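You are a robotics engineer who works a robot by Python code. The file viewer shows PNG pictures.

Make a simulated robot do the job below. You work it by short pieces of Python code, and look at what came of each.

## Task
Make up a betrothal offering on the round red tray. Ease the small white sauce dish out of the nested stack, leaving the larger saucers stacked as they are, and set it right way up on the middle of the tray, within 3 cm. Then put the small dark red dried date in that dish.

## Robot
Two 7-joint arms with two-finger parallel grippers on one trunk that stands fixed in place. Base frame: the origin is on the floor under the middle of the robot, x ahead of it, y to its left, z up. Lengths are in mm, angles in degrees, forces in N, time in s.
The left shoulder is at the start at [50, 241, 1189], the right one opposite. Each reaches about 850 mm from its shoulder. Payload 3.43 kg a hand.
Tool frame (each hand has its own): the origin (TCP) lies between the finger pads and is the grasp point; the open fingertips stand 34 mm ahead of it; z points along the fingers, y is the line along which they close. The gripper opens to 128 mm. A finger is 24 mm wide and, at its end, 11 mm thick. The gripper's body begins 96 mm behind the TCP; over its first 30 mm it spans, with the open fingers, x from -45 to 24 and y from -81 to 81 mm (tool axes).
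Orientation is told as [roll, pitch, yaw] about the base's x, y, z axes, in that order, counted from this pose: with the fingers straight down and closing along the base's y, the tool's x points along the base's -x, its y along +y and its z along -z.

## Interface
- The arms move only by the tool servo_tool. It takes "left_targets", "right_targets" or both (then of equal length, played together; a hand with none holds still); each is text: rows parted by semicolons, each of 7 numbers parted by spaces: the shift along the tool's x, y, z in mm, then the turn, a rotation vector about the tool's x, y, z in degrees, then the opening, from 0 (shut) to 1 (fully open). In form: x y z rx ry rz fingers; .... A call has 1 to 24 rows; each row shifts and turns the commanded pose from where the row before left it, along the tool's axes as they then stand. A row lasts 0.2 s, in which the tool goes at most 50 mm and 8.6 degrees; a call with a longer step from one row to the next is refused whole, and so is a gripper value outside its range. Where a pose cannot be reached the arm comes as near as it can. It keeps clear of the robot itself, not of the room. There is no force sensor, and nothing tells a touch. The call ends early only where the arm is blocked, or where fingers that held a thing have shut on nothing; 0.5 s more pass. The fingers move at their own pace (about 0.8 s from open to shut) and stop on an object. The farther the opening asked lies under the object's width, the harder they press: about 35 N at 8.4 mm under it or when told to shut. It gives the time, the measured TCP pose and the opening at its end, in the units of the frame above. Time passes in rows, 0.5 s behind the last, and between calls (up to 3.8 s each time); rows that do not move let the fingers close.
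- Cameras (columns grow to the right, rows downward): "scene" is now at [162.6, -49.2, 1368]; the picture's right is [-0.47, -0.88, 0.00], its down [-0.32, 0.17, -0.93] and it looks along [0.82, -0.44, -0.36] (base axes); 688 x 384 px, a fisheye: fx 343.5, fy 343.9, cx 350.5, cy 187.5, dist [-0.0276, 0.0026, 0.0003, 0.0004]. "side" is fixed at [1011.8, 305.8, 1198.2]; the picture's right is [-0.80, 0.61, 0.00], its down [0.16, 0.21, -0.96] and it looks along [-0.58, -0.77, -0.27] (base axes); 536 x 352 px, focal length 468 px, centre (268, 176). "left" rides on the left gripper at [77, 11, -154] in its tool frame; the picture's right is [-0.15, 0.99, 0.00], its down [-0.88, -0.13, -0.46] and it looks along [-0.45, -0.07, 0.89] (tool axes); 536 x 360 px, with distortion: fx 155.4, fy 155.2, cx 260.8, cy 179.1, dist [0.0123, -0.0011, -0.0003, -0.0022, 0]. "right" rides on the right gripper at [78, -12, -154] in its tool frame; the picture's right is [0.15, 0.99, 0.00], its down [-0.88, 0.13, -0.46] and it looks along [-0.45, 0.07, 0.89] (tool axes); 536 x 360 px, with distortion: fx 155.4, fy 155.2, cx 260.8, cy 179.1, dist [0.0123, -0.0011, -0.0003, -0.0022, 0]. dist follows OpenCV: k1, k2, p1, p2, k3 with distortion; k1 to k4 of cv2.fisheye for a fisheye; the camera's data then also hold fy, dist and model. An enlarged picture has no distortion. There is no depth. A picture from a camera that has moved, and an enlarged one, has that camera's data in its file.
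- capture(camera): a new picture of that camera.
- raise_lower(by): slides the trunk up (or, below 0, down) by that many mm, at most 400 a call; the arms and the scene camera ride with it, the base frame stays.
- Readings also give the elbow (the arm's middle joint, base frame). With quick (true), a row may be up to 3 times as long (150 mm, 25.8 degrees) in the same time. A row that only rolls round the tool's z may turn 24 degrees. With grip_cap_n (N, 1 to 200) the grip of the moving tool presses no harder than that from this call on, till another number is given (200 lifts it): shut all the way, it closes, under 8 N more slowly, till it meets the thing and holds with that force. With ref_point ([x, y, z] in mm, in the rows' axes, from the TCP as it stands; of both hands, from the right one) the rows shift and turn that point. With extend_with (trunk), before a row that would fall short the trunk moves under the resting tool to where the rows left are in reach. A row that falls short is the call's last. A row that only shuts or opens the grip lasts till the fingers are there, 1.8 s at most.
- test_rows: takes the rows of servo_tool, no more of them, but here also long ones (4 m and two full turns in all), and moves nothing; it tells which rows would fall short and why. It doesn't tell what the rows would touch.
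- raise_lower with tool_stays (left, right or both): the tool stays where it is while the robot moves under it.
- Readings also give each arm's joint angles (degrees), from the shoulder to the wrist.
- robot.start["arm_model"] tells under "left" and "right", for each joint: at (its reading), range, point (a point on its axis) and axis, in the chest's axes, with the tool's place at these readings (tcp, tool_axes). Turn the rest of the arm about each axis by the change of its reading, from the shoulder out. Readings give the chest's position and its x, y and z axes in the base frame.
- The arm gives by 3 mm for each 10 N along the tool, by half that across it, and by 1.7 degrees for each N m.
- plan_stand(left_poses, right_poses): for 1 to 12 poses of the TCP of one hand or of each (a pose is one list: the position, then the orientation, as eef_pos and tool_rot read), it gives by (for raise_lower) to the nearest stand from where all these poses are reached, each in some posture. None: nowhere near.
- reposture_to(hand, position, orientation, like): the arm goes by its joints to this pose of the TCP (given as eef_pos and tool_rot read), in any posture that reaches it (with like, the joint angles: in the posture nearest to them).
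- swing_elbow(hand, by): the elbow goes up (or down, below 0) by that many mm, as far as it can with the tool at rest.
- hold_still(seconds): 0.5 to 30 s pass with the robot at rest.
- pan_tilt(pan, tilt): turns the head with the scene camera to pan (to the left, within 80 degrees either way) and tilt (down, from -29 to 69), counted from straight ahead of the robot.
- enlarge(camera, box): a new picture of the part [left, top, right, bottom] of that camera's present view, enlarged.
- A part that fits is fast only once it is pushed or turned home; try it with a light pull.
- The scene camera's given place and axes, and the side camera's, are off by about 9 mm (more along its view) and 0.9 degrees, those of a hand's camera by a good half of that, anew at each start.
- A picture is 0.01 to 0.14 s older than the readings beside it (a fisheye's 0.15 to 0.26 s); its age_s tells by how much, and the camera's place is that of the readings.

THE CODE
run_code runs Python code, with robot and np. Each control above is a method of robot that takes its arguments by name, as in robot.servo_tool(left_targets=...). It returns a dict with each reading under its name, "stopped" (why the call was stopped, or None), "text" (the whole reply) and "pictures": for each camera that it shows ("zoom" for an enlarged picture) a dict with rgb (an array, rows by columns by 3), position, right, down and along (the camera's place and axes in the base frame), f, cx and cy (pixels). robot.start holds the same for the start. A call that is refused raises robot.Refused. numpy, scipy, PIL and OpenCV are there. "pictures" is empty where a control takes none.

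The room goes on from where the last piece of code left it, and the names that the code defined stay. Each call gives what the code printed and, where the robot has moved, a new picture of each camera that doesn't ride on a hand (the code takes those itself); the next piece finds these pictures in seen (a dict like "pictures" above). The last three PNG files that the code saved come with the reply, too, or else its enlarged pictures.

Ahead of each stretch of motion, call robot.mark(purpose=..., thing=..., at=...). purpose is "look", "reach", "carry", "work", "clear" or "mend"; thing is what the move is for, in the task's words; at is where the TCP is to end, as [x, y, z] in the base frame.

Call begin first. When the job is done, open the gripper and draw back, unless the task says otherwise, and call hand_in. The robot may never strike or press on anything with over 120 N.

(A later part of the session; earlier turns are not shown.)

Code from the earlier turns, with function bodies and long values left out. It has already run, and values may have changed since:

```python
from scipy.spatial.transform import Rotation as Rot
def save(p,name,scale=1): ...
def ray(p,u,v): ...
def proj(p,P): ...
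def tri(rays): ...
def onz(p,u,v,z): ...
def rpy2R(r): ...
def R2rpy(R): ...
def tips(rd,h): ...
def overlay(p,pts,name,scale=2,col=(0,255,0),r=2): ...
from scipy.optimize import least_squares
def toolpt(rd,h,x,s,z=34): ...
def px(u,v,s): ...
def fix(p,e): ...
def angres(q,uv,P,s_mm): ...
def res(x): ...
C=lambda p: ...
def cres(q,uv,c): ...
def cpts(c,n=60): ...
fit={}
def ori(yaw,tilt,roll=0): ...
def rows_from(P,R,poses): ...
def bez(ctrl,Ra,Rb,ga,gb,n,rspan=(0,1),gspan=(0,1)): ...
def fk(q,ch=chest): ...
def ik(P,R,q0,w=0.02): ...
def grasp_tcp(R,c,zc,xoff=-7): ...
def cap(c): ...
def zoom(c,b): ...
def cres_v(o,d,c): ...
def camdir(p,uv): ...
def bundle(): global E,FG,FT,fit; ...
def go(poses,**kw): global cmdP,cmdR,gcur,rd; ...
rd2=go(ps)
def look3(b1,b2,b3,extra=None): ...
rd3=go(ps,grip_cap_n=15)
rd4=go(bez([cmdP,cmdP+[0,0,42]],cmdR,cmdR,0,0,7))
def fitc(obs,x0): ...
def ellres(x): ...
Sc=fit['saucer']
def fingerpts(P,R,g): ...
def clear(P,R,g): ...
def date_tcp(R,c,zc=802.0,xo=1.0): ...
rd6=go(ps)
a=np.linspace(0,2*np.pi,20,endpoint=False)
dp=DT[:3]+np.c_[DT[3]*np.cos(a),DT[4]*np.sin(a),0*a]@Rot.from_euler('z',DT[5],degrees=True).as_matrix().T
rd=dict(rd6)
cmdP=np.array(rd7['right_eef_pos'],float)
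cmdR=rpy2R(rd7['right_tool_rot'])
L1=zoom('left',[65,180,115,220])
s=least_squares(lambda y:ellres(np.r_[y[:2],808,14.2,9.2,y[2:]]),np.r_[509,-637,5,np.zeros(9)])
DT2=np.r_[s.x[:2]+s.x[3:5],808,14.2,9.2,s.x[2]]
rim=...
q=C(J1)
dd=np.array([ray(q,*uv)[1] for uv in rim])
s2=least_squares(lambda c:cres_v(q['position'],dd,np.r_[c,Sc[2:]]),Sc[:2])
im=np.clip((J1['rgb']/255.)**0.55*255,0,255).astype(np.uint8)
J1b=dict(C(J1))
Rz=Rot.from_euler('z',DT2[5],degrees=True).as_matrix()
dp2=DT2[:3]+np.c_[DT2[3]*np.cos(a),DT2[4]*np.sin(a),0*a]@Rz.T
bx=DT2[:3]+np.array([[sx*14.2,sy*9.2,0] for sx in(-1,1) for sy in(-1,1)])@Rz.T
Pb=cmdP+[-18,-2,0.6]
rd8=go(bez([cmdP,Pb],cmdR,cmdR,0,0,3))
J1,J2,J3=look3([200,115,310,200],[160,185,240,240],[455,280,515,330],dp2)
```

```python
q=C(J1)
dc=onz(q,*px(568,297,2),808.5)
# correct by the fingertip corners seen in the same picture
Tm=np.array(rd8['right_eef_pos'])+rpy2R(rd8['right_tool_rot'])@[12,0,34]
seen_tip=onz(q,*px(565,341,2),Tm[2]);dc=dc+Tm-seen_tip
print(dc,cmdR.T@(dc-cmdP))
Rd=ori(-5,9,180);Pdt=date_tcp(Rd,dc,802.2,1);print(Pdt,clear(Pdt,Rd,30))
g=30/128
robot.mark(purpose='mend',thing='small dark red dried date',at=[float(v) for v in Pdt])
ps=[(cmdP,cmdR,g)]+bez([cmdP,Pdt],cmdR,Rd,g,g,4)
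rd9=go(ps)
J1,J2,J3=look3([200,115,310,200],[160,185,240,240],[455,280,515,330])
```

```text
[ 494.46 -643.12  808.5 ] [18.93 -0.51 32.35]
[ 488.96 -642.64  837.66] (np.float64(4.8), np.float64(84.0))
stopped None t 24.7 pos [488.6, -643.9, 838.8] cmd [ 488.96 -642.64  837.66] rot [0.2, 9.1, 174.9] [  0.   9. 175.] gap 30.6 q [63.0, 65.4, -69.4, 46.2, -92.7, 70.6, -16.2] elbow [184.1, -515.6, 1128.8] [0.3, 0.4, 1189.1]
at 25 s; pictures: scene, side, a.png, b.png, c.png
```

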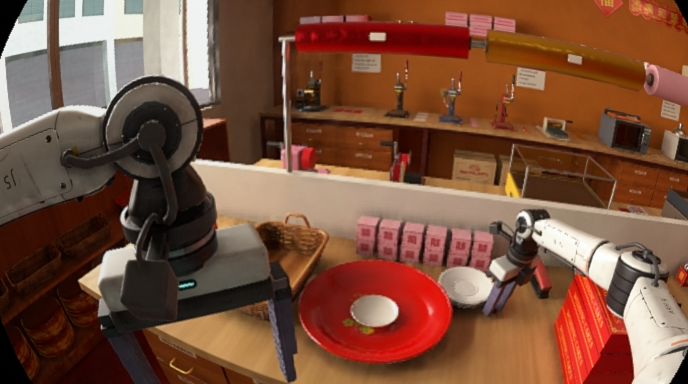

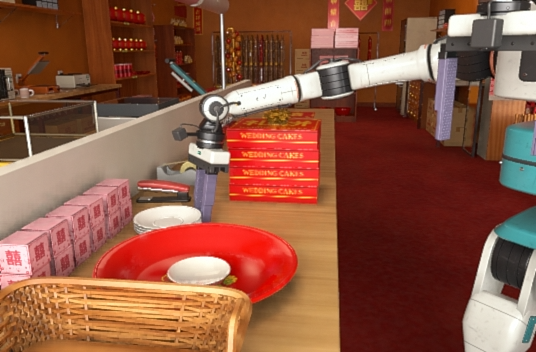

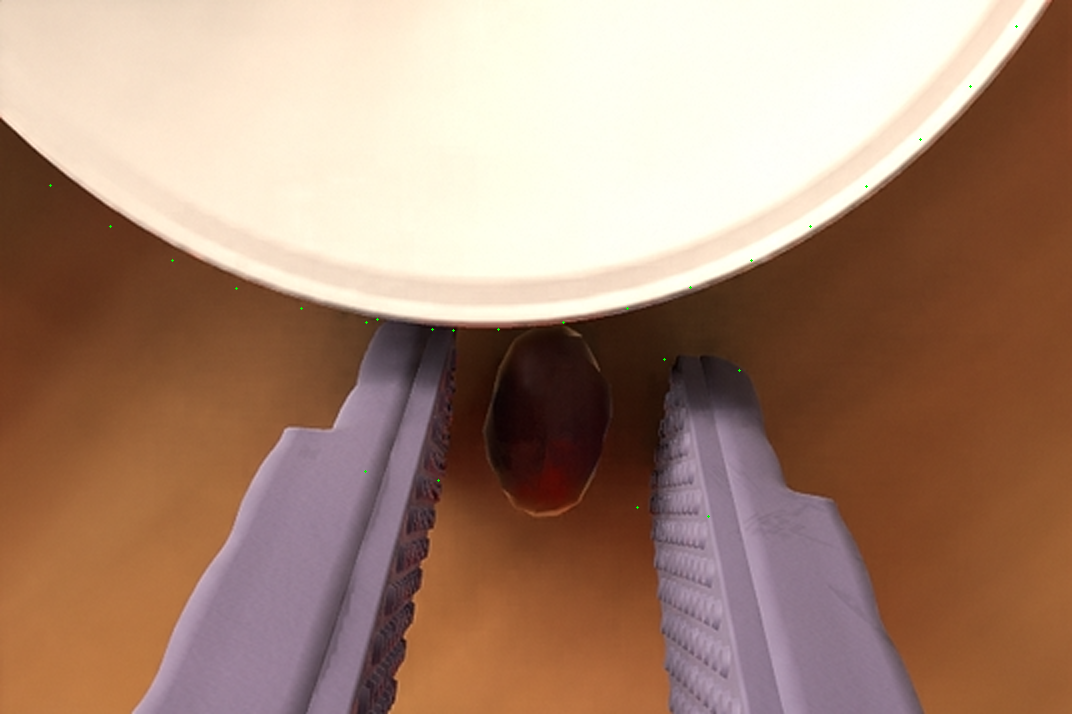

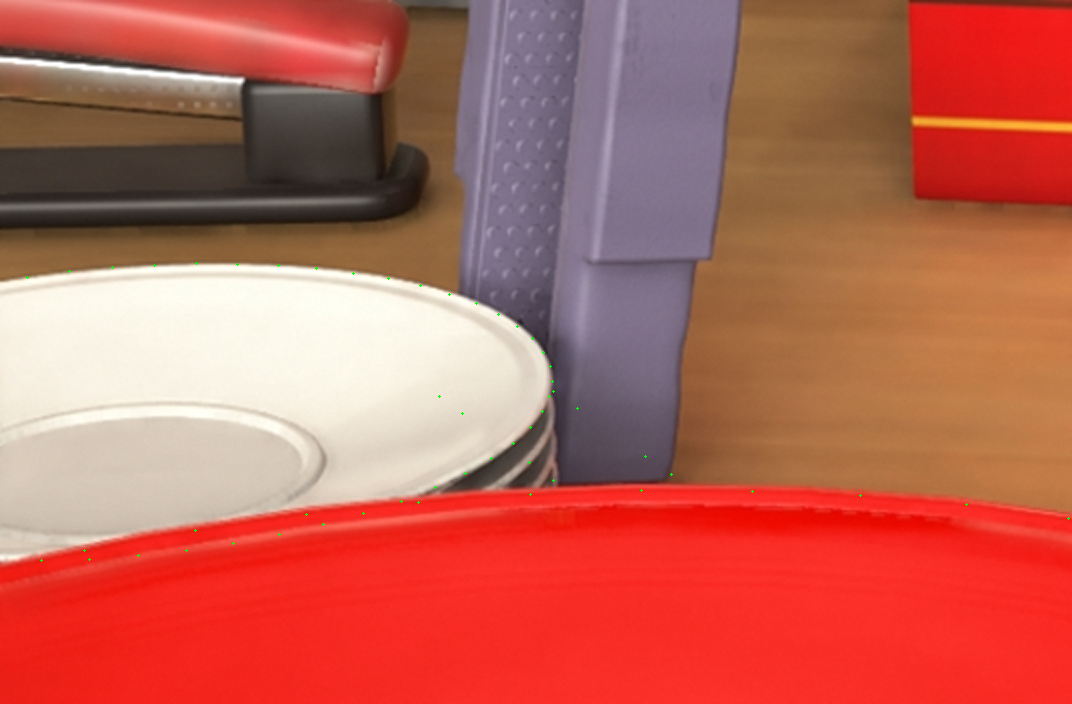

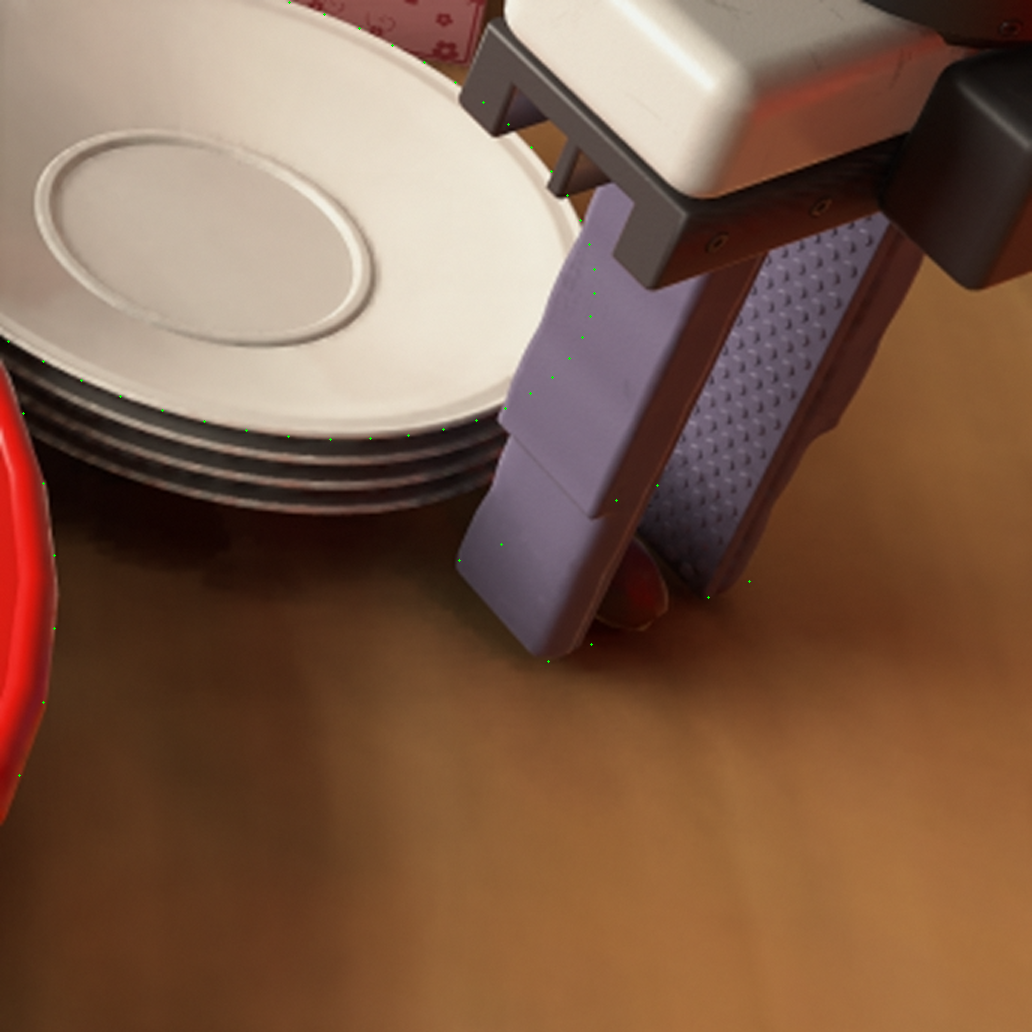

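```python
rd10=go([(cmdP,cmdR,0.0)],grip_cap_n=10)
J1=zoom('right',[200,115,310,200]);overlay(J1,[],'a.png',2)
```

```text
stopped None t 26.3 pos [488.4, -644.2, 838.8] cmd [ 488.96 -642.64  837.66] rot [0.2, 9.0, 175.0] [  0.   9. 175.] gap 15.9 q [63.0, 65.4, -69.4, 46.0, -92.6, 70.7, -16.4] elbow [184.8, -513.4, 1130.2] [0.3, 0.4, 1189.1]
at 26 s; pictures: scene, side, a.png
```

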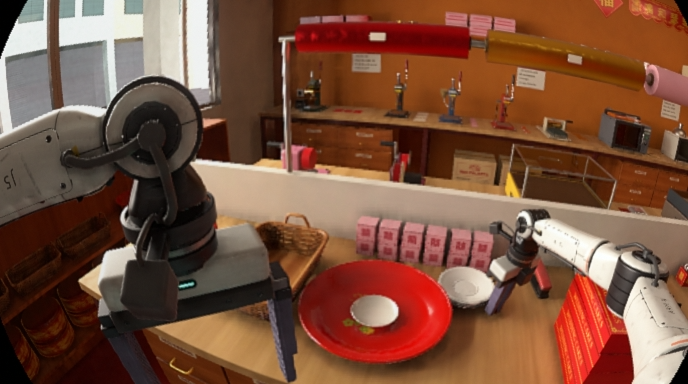

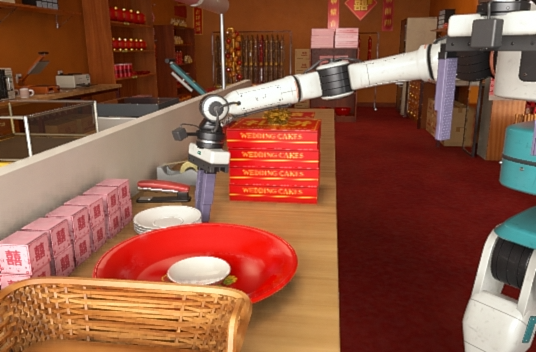

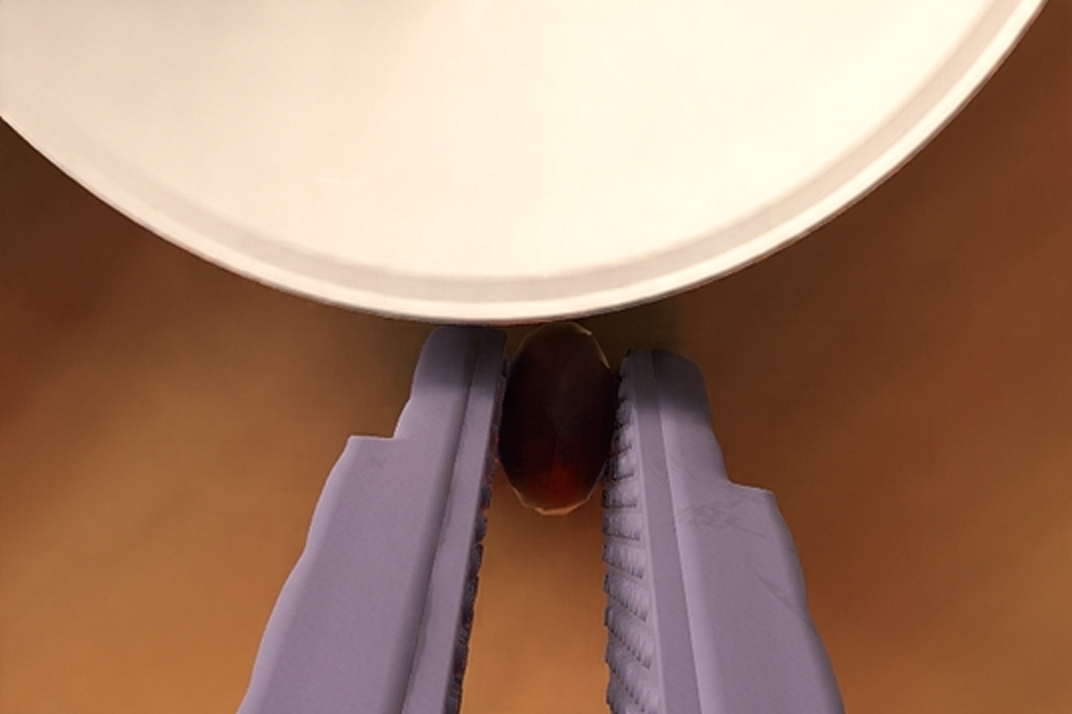

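```python
Dn=fit['dish']
Pe=np.r_[Dn[:2],0]-cmdR@[1,0,30];Pe[2]=cmdP[2]+6.0
ps=bez([cmdP,cmdP+[-22,0,105],cmdP+[10,70,100],Pe+[-20,-40,100],Pe+[0,0,70],Pe],cmdR,cmdR,0,0,20)
print([tuple(float(v) for v in clear(p[0],p[1],18)) for p in ps]);print(np.array([p[0] for p in ps]))
r=robot.test_rows(right_targets=rows_from(cmdP,cmdR,ps));print(r['text'])
if 'every row is in reach' in r['text'] and min(clear(p[0],p[1],18)[0] for p in ps)>4 and min(clear(p[0],p[1],18)[1] for p in ps[:16])>20:
    robot.mark(purpose='carry',thing='small dark red dried date',at=[float(v) for v in Pe])
    rd11=go(ps)
    J1,J2,J3=look3([185,115,330,215],[140,235,250,305],[330,275,420,345])
```

```text
[(5.2, 89.6), (6.8, 90.2), (8.9, 91.3), (13.0, 89.5), (27.3, 83.0), (40.9, 72.4), (49.4, 60.9), (54.7, 54.3), (58.6, 52.8), (63.4, 53.4), (72.4, 66.6), (85.9, 80.8), (101.8, 80.4), (118.1, 71.6), (132.7, 59.4), (142.7, 44.0), (145.8, 28.2), (146.7, 15.4), (146.9, 7.1), (146.9, 4.2)]
[[ 488.37 -642.61  840.5 ]
 [ 486.81 -642.3   848.64]
 [ 484.82 -640.85  861.49]
 [ 483.58 -636.5   878.15]
 [ 485.41 -626.45  896.22]
 [ 492.38 -609.51  911.34]
 [ 503.76 -588.13  921.4 ]
 [ 517.87 -564.61  927.34]
 [ 533.59 -540.09  930.28]
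 [ 550.2  -515.26  930.85]
 [ 567.08 -490.65  929.34]
 [ 583.69 -466.8   925.75]
 [ 599.42 -444.32  919.82]
 [ 613.57 -424.    911.07]
 [ 625.13 -407.11  898.87]
 [ 632.83 -395.43  883.49]
 [ 636.48 -389.57  867.7 ]
 [ 637.65 -387.54  854.84]
 [ 637.89 -387.1   846.56]
 [ 637.9  -387.07  843.66]]
every row is in reach
stopped None t 30.6 pos [639.4, -385.0, 845.9] cmd [ 637.9  -387.07  843.66] rot [0.2, 9.2, 175.0] [  0.   9. 175.] gap 15.9 q [71.9, 34.8, -71.6, 44.1, -108.1, 75.9, 13.1] elbow [304.5, -403.1, 1112.0] [-1.4, 0.4, 1189.7]
at 31 s; pictures: scene, side, a.png, b.png, c.png
```

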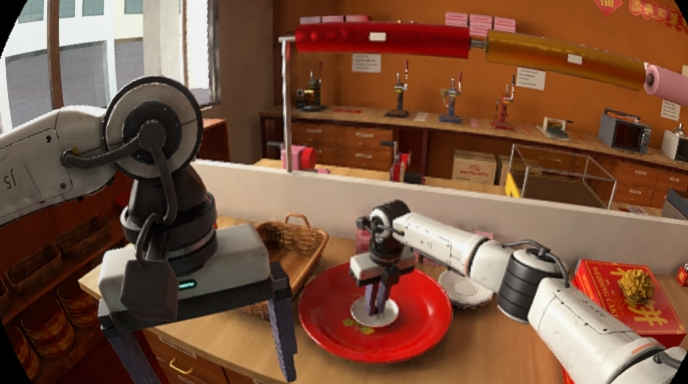

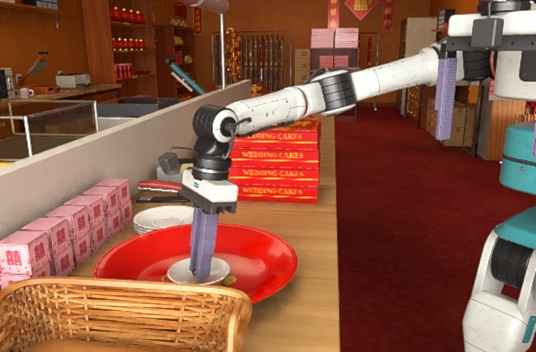

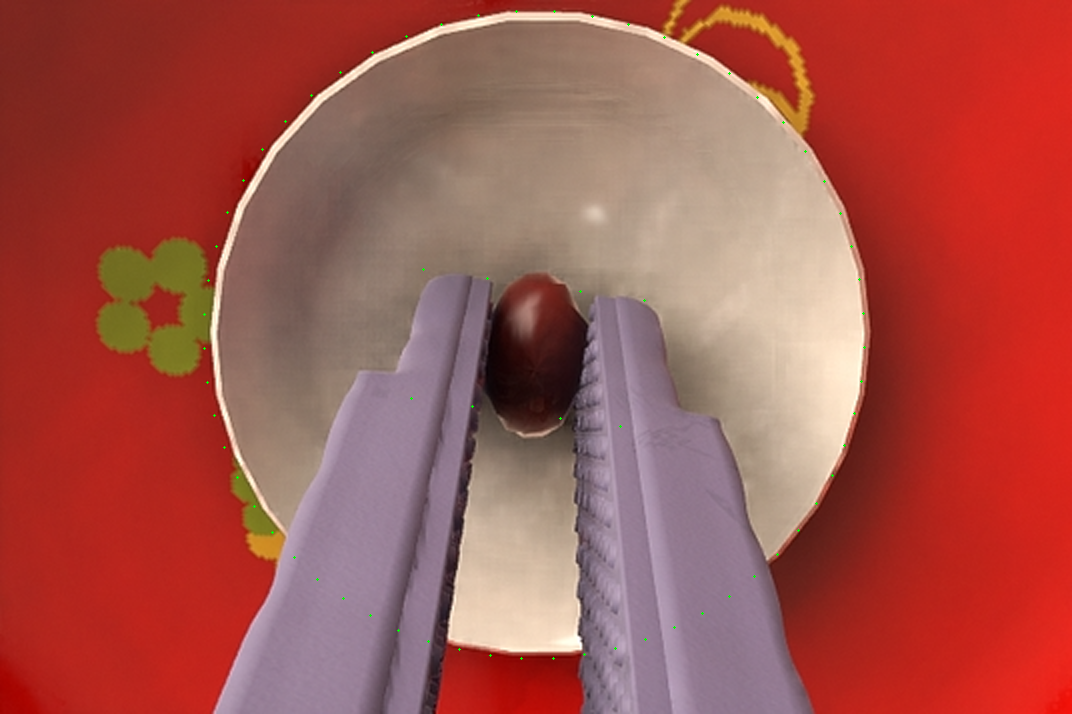

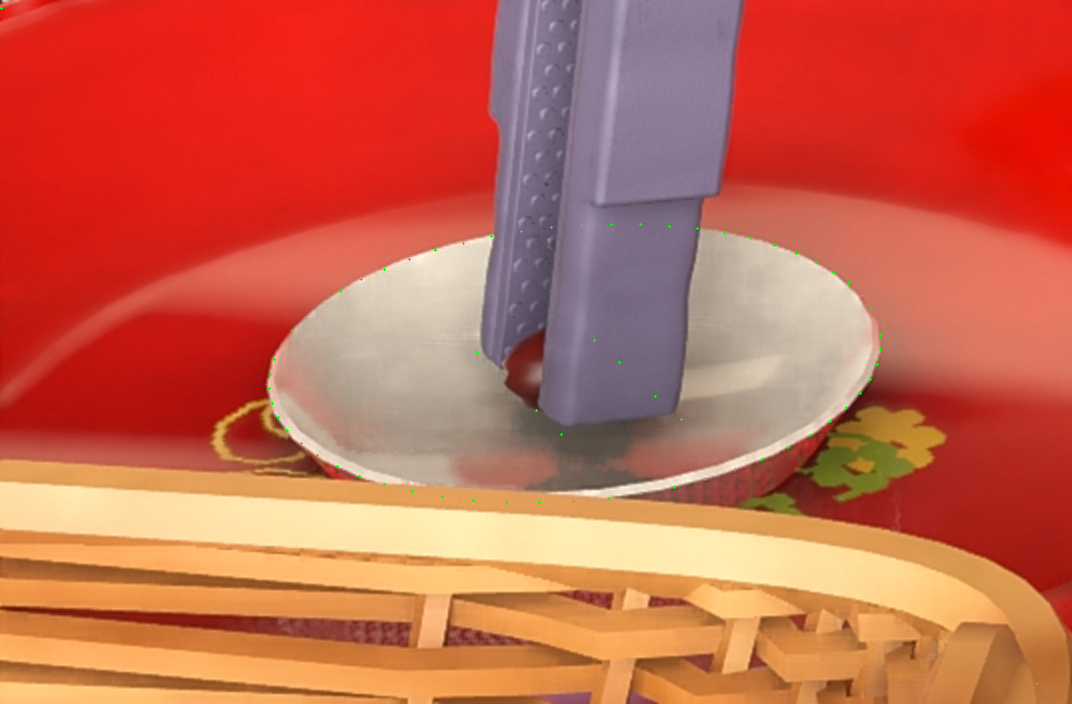

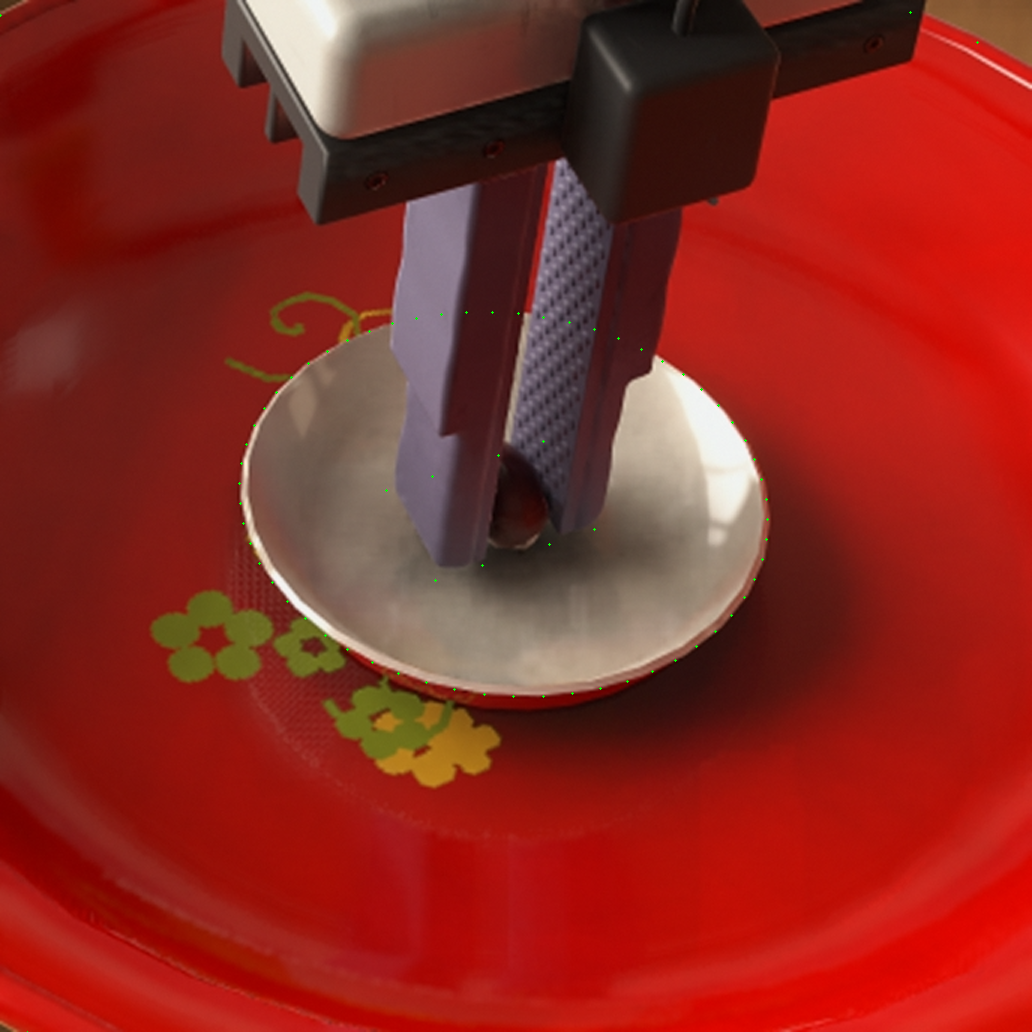

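```python
g=36/128
Pr=cmdP+[0,0,1.0]
Pend=np.array([530,-400,1040.])
robot.mark(purpose='clear',thing='small dark red dried date',at=[float(v) for v in Pend])
ps=[(Pr,cmdR,0.0),(Pr,cmdR,g),(Pr,cmdR,g)]+bez([Pr,Pr+[0,0,110],Pend],cmdR,cmdR,g,1.0,11,gspan=(.2,.9))
print(robot.test_rows(right_targets=rows_from(cmdP,cmdR,ps))['text'])
rd12=go(ps)
J1,J2,J3=look3([160,60,400,220],[100,190,300,315],[290,240,510,375])
```

```text
every row is in reach
stopped None t 34.2 pos [530.5, -398.2, 1039.5] cmd [ 530. -400. 1040.] rot [-0.1, 9.0, 174.8] [  0.   9. 175.] gap 128.3 q [83.5, 58.7, -65.2, 85.2, -99.7, 100.9, 28.8] elbow [225.3, -494.9, 1178.7] [-0.0, 0.5, 1189.2]
at 34 s; pictures: scene, side, a.png, b.png, c.png
```

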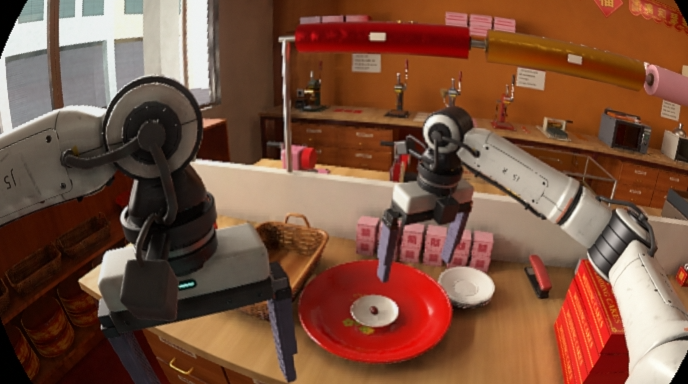

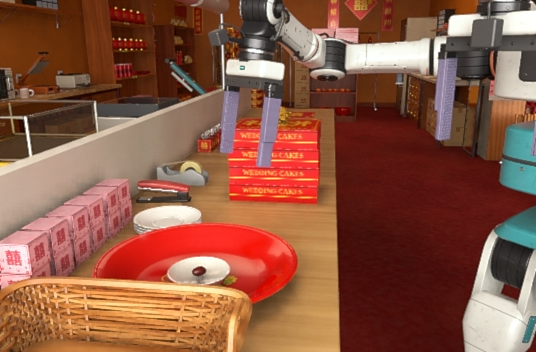

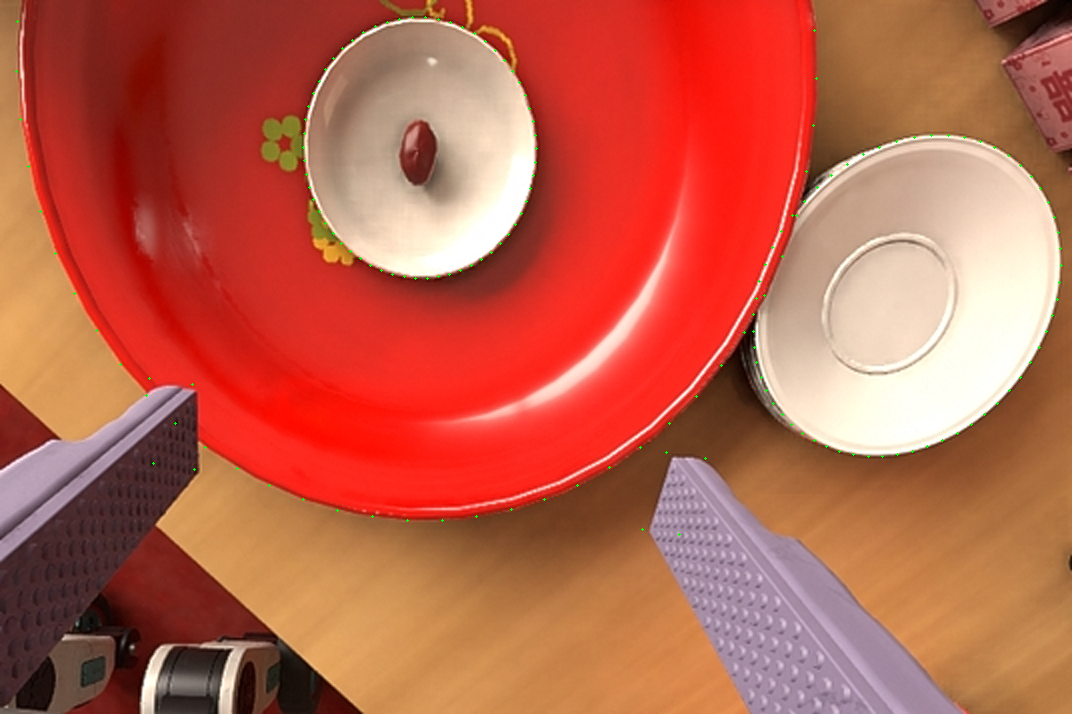

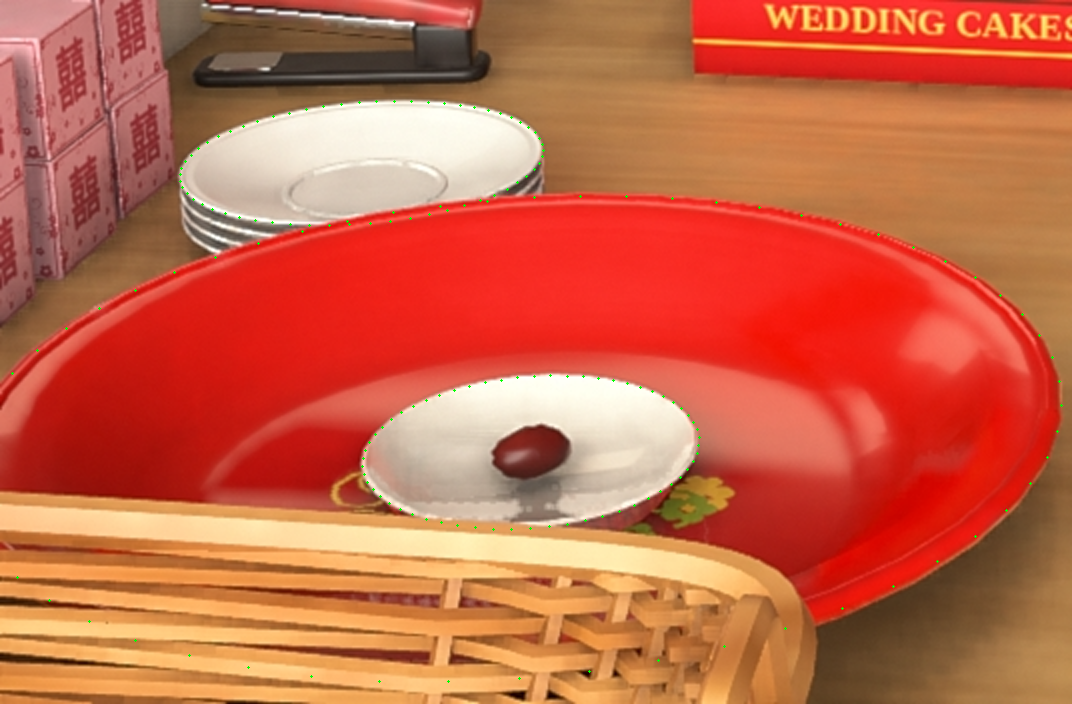

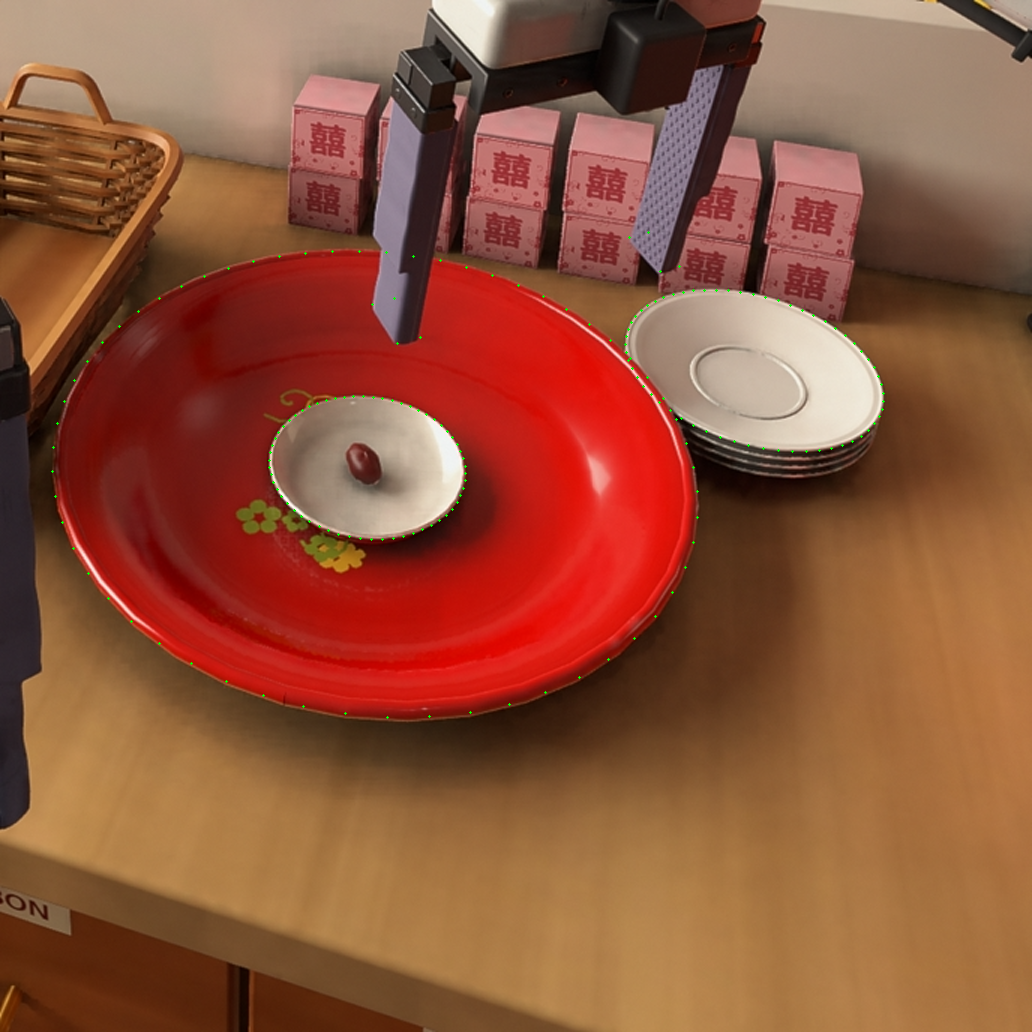

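Request:
hand_in()

```text
Handed in.
```

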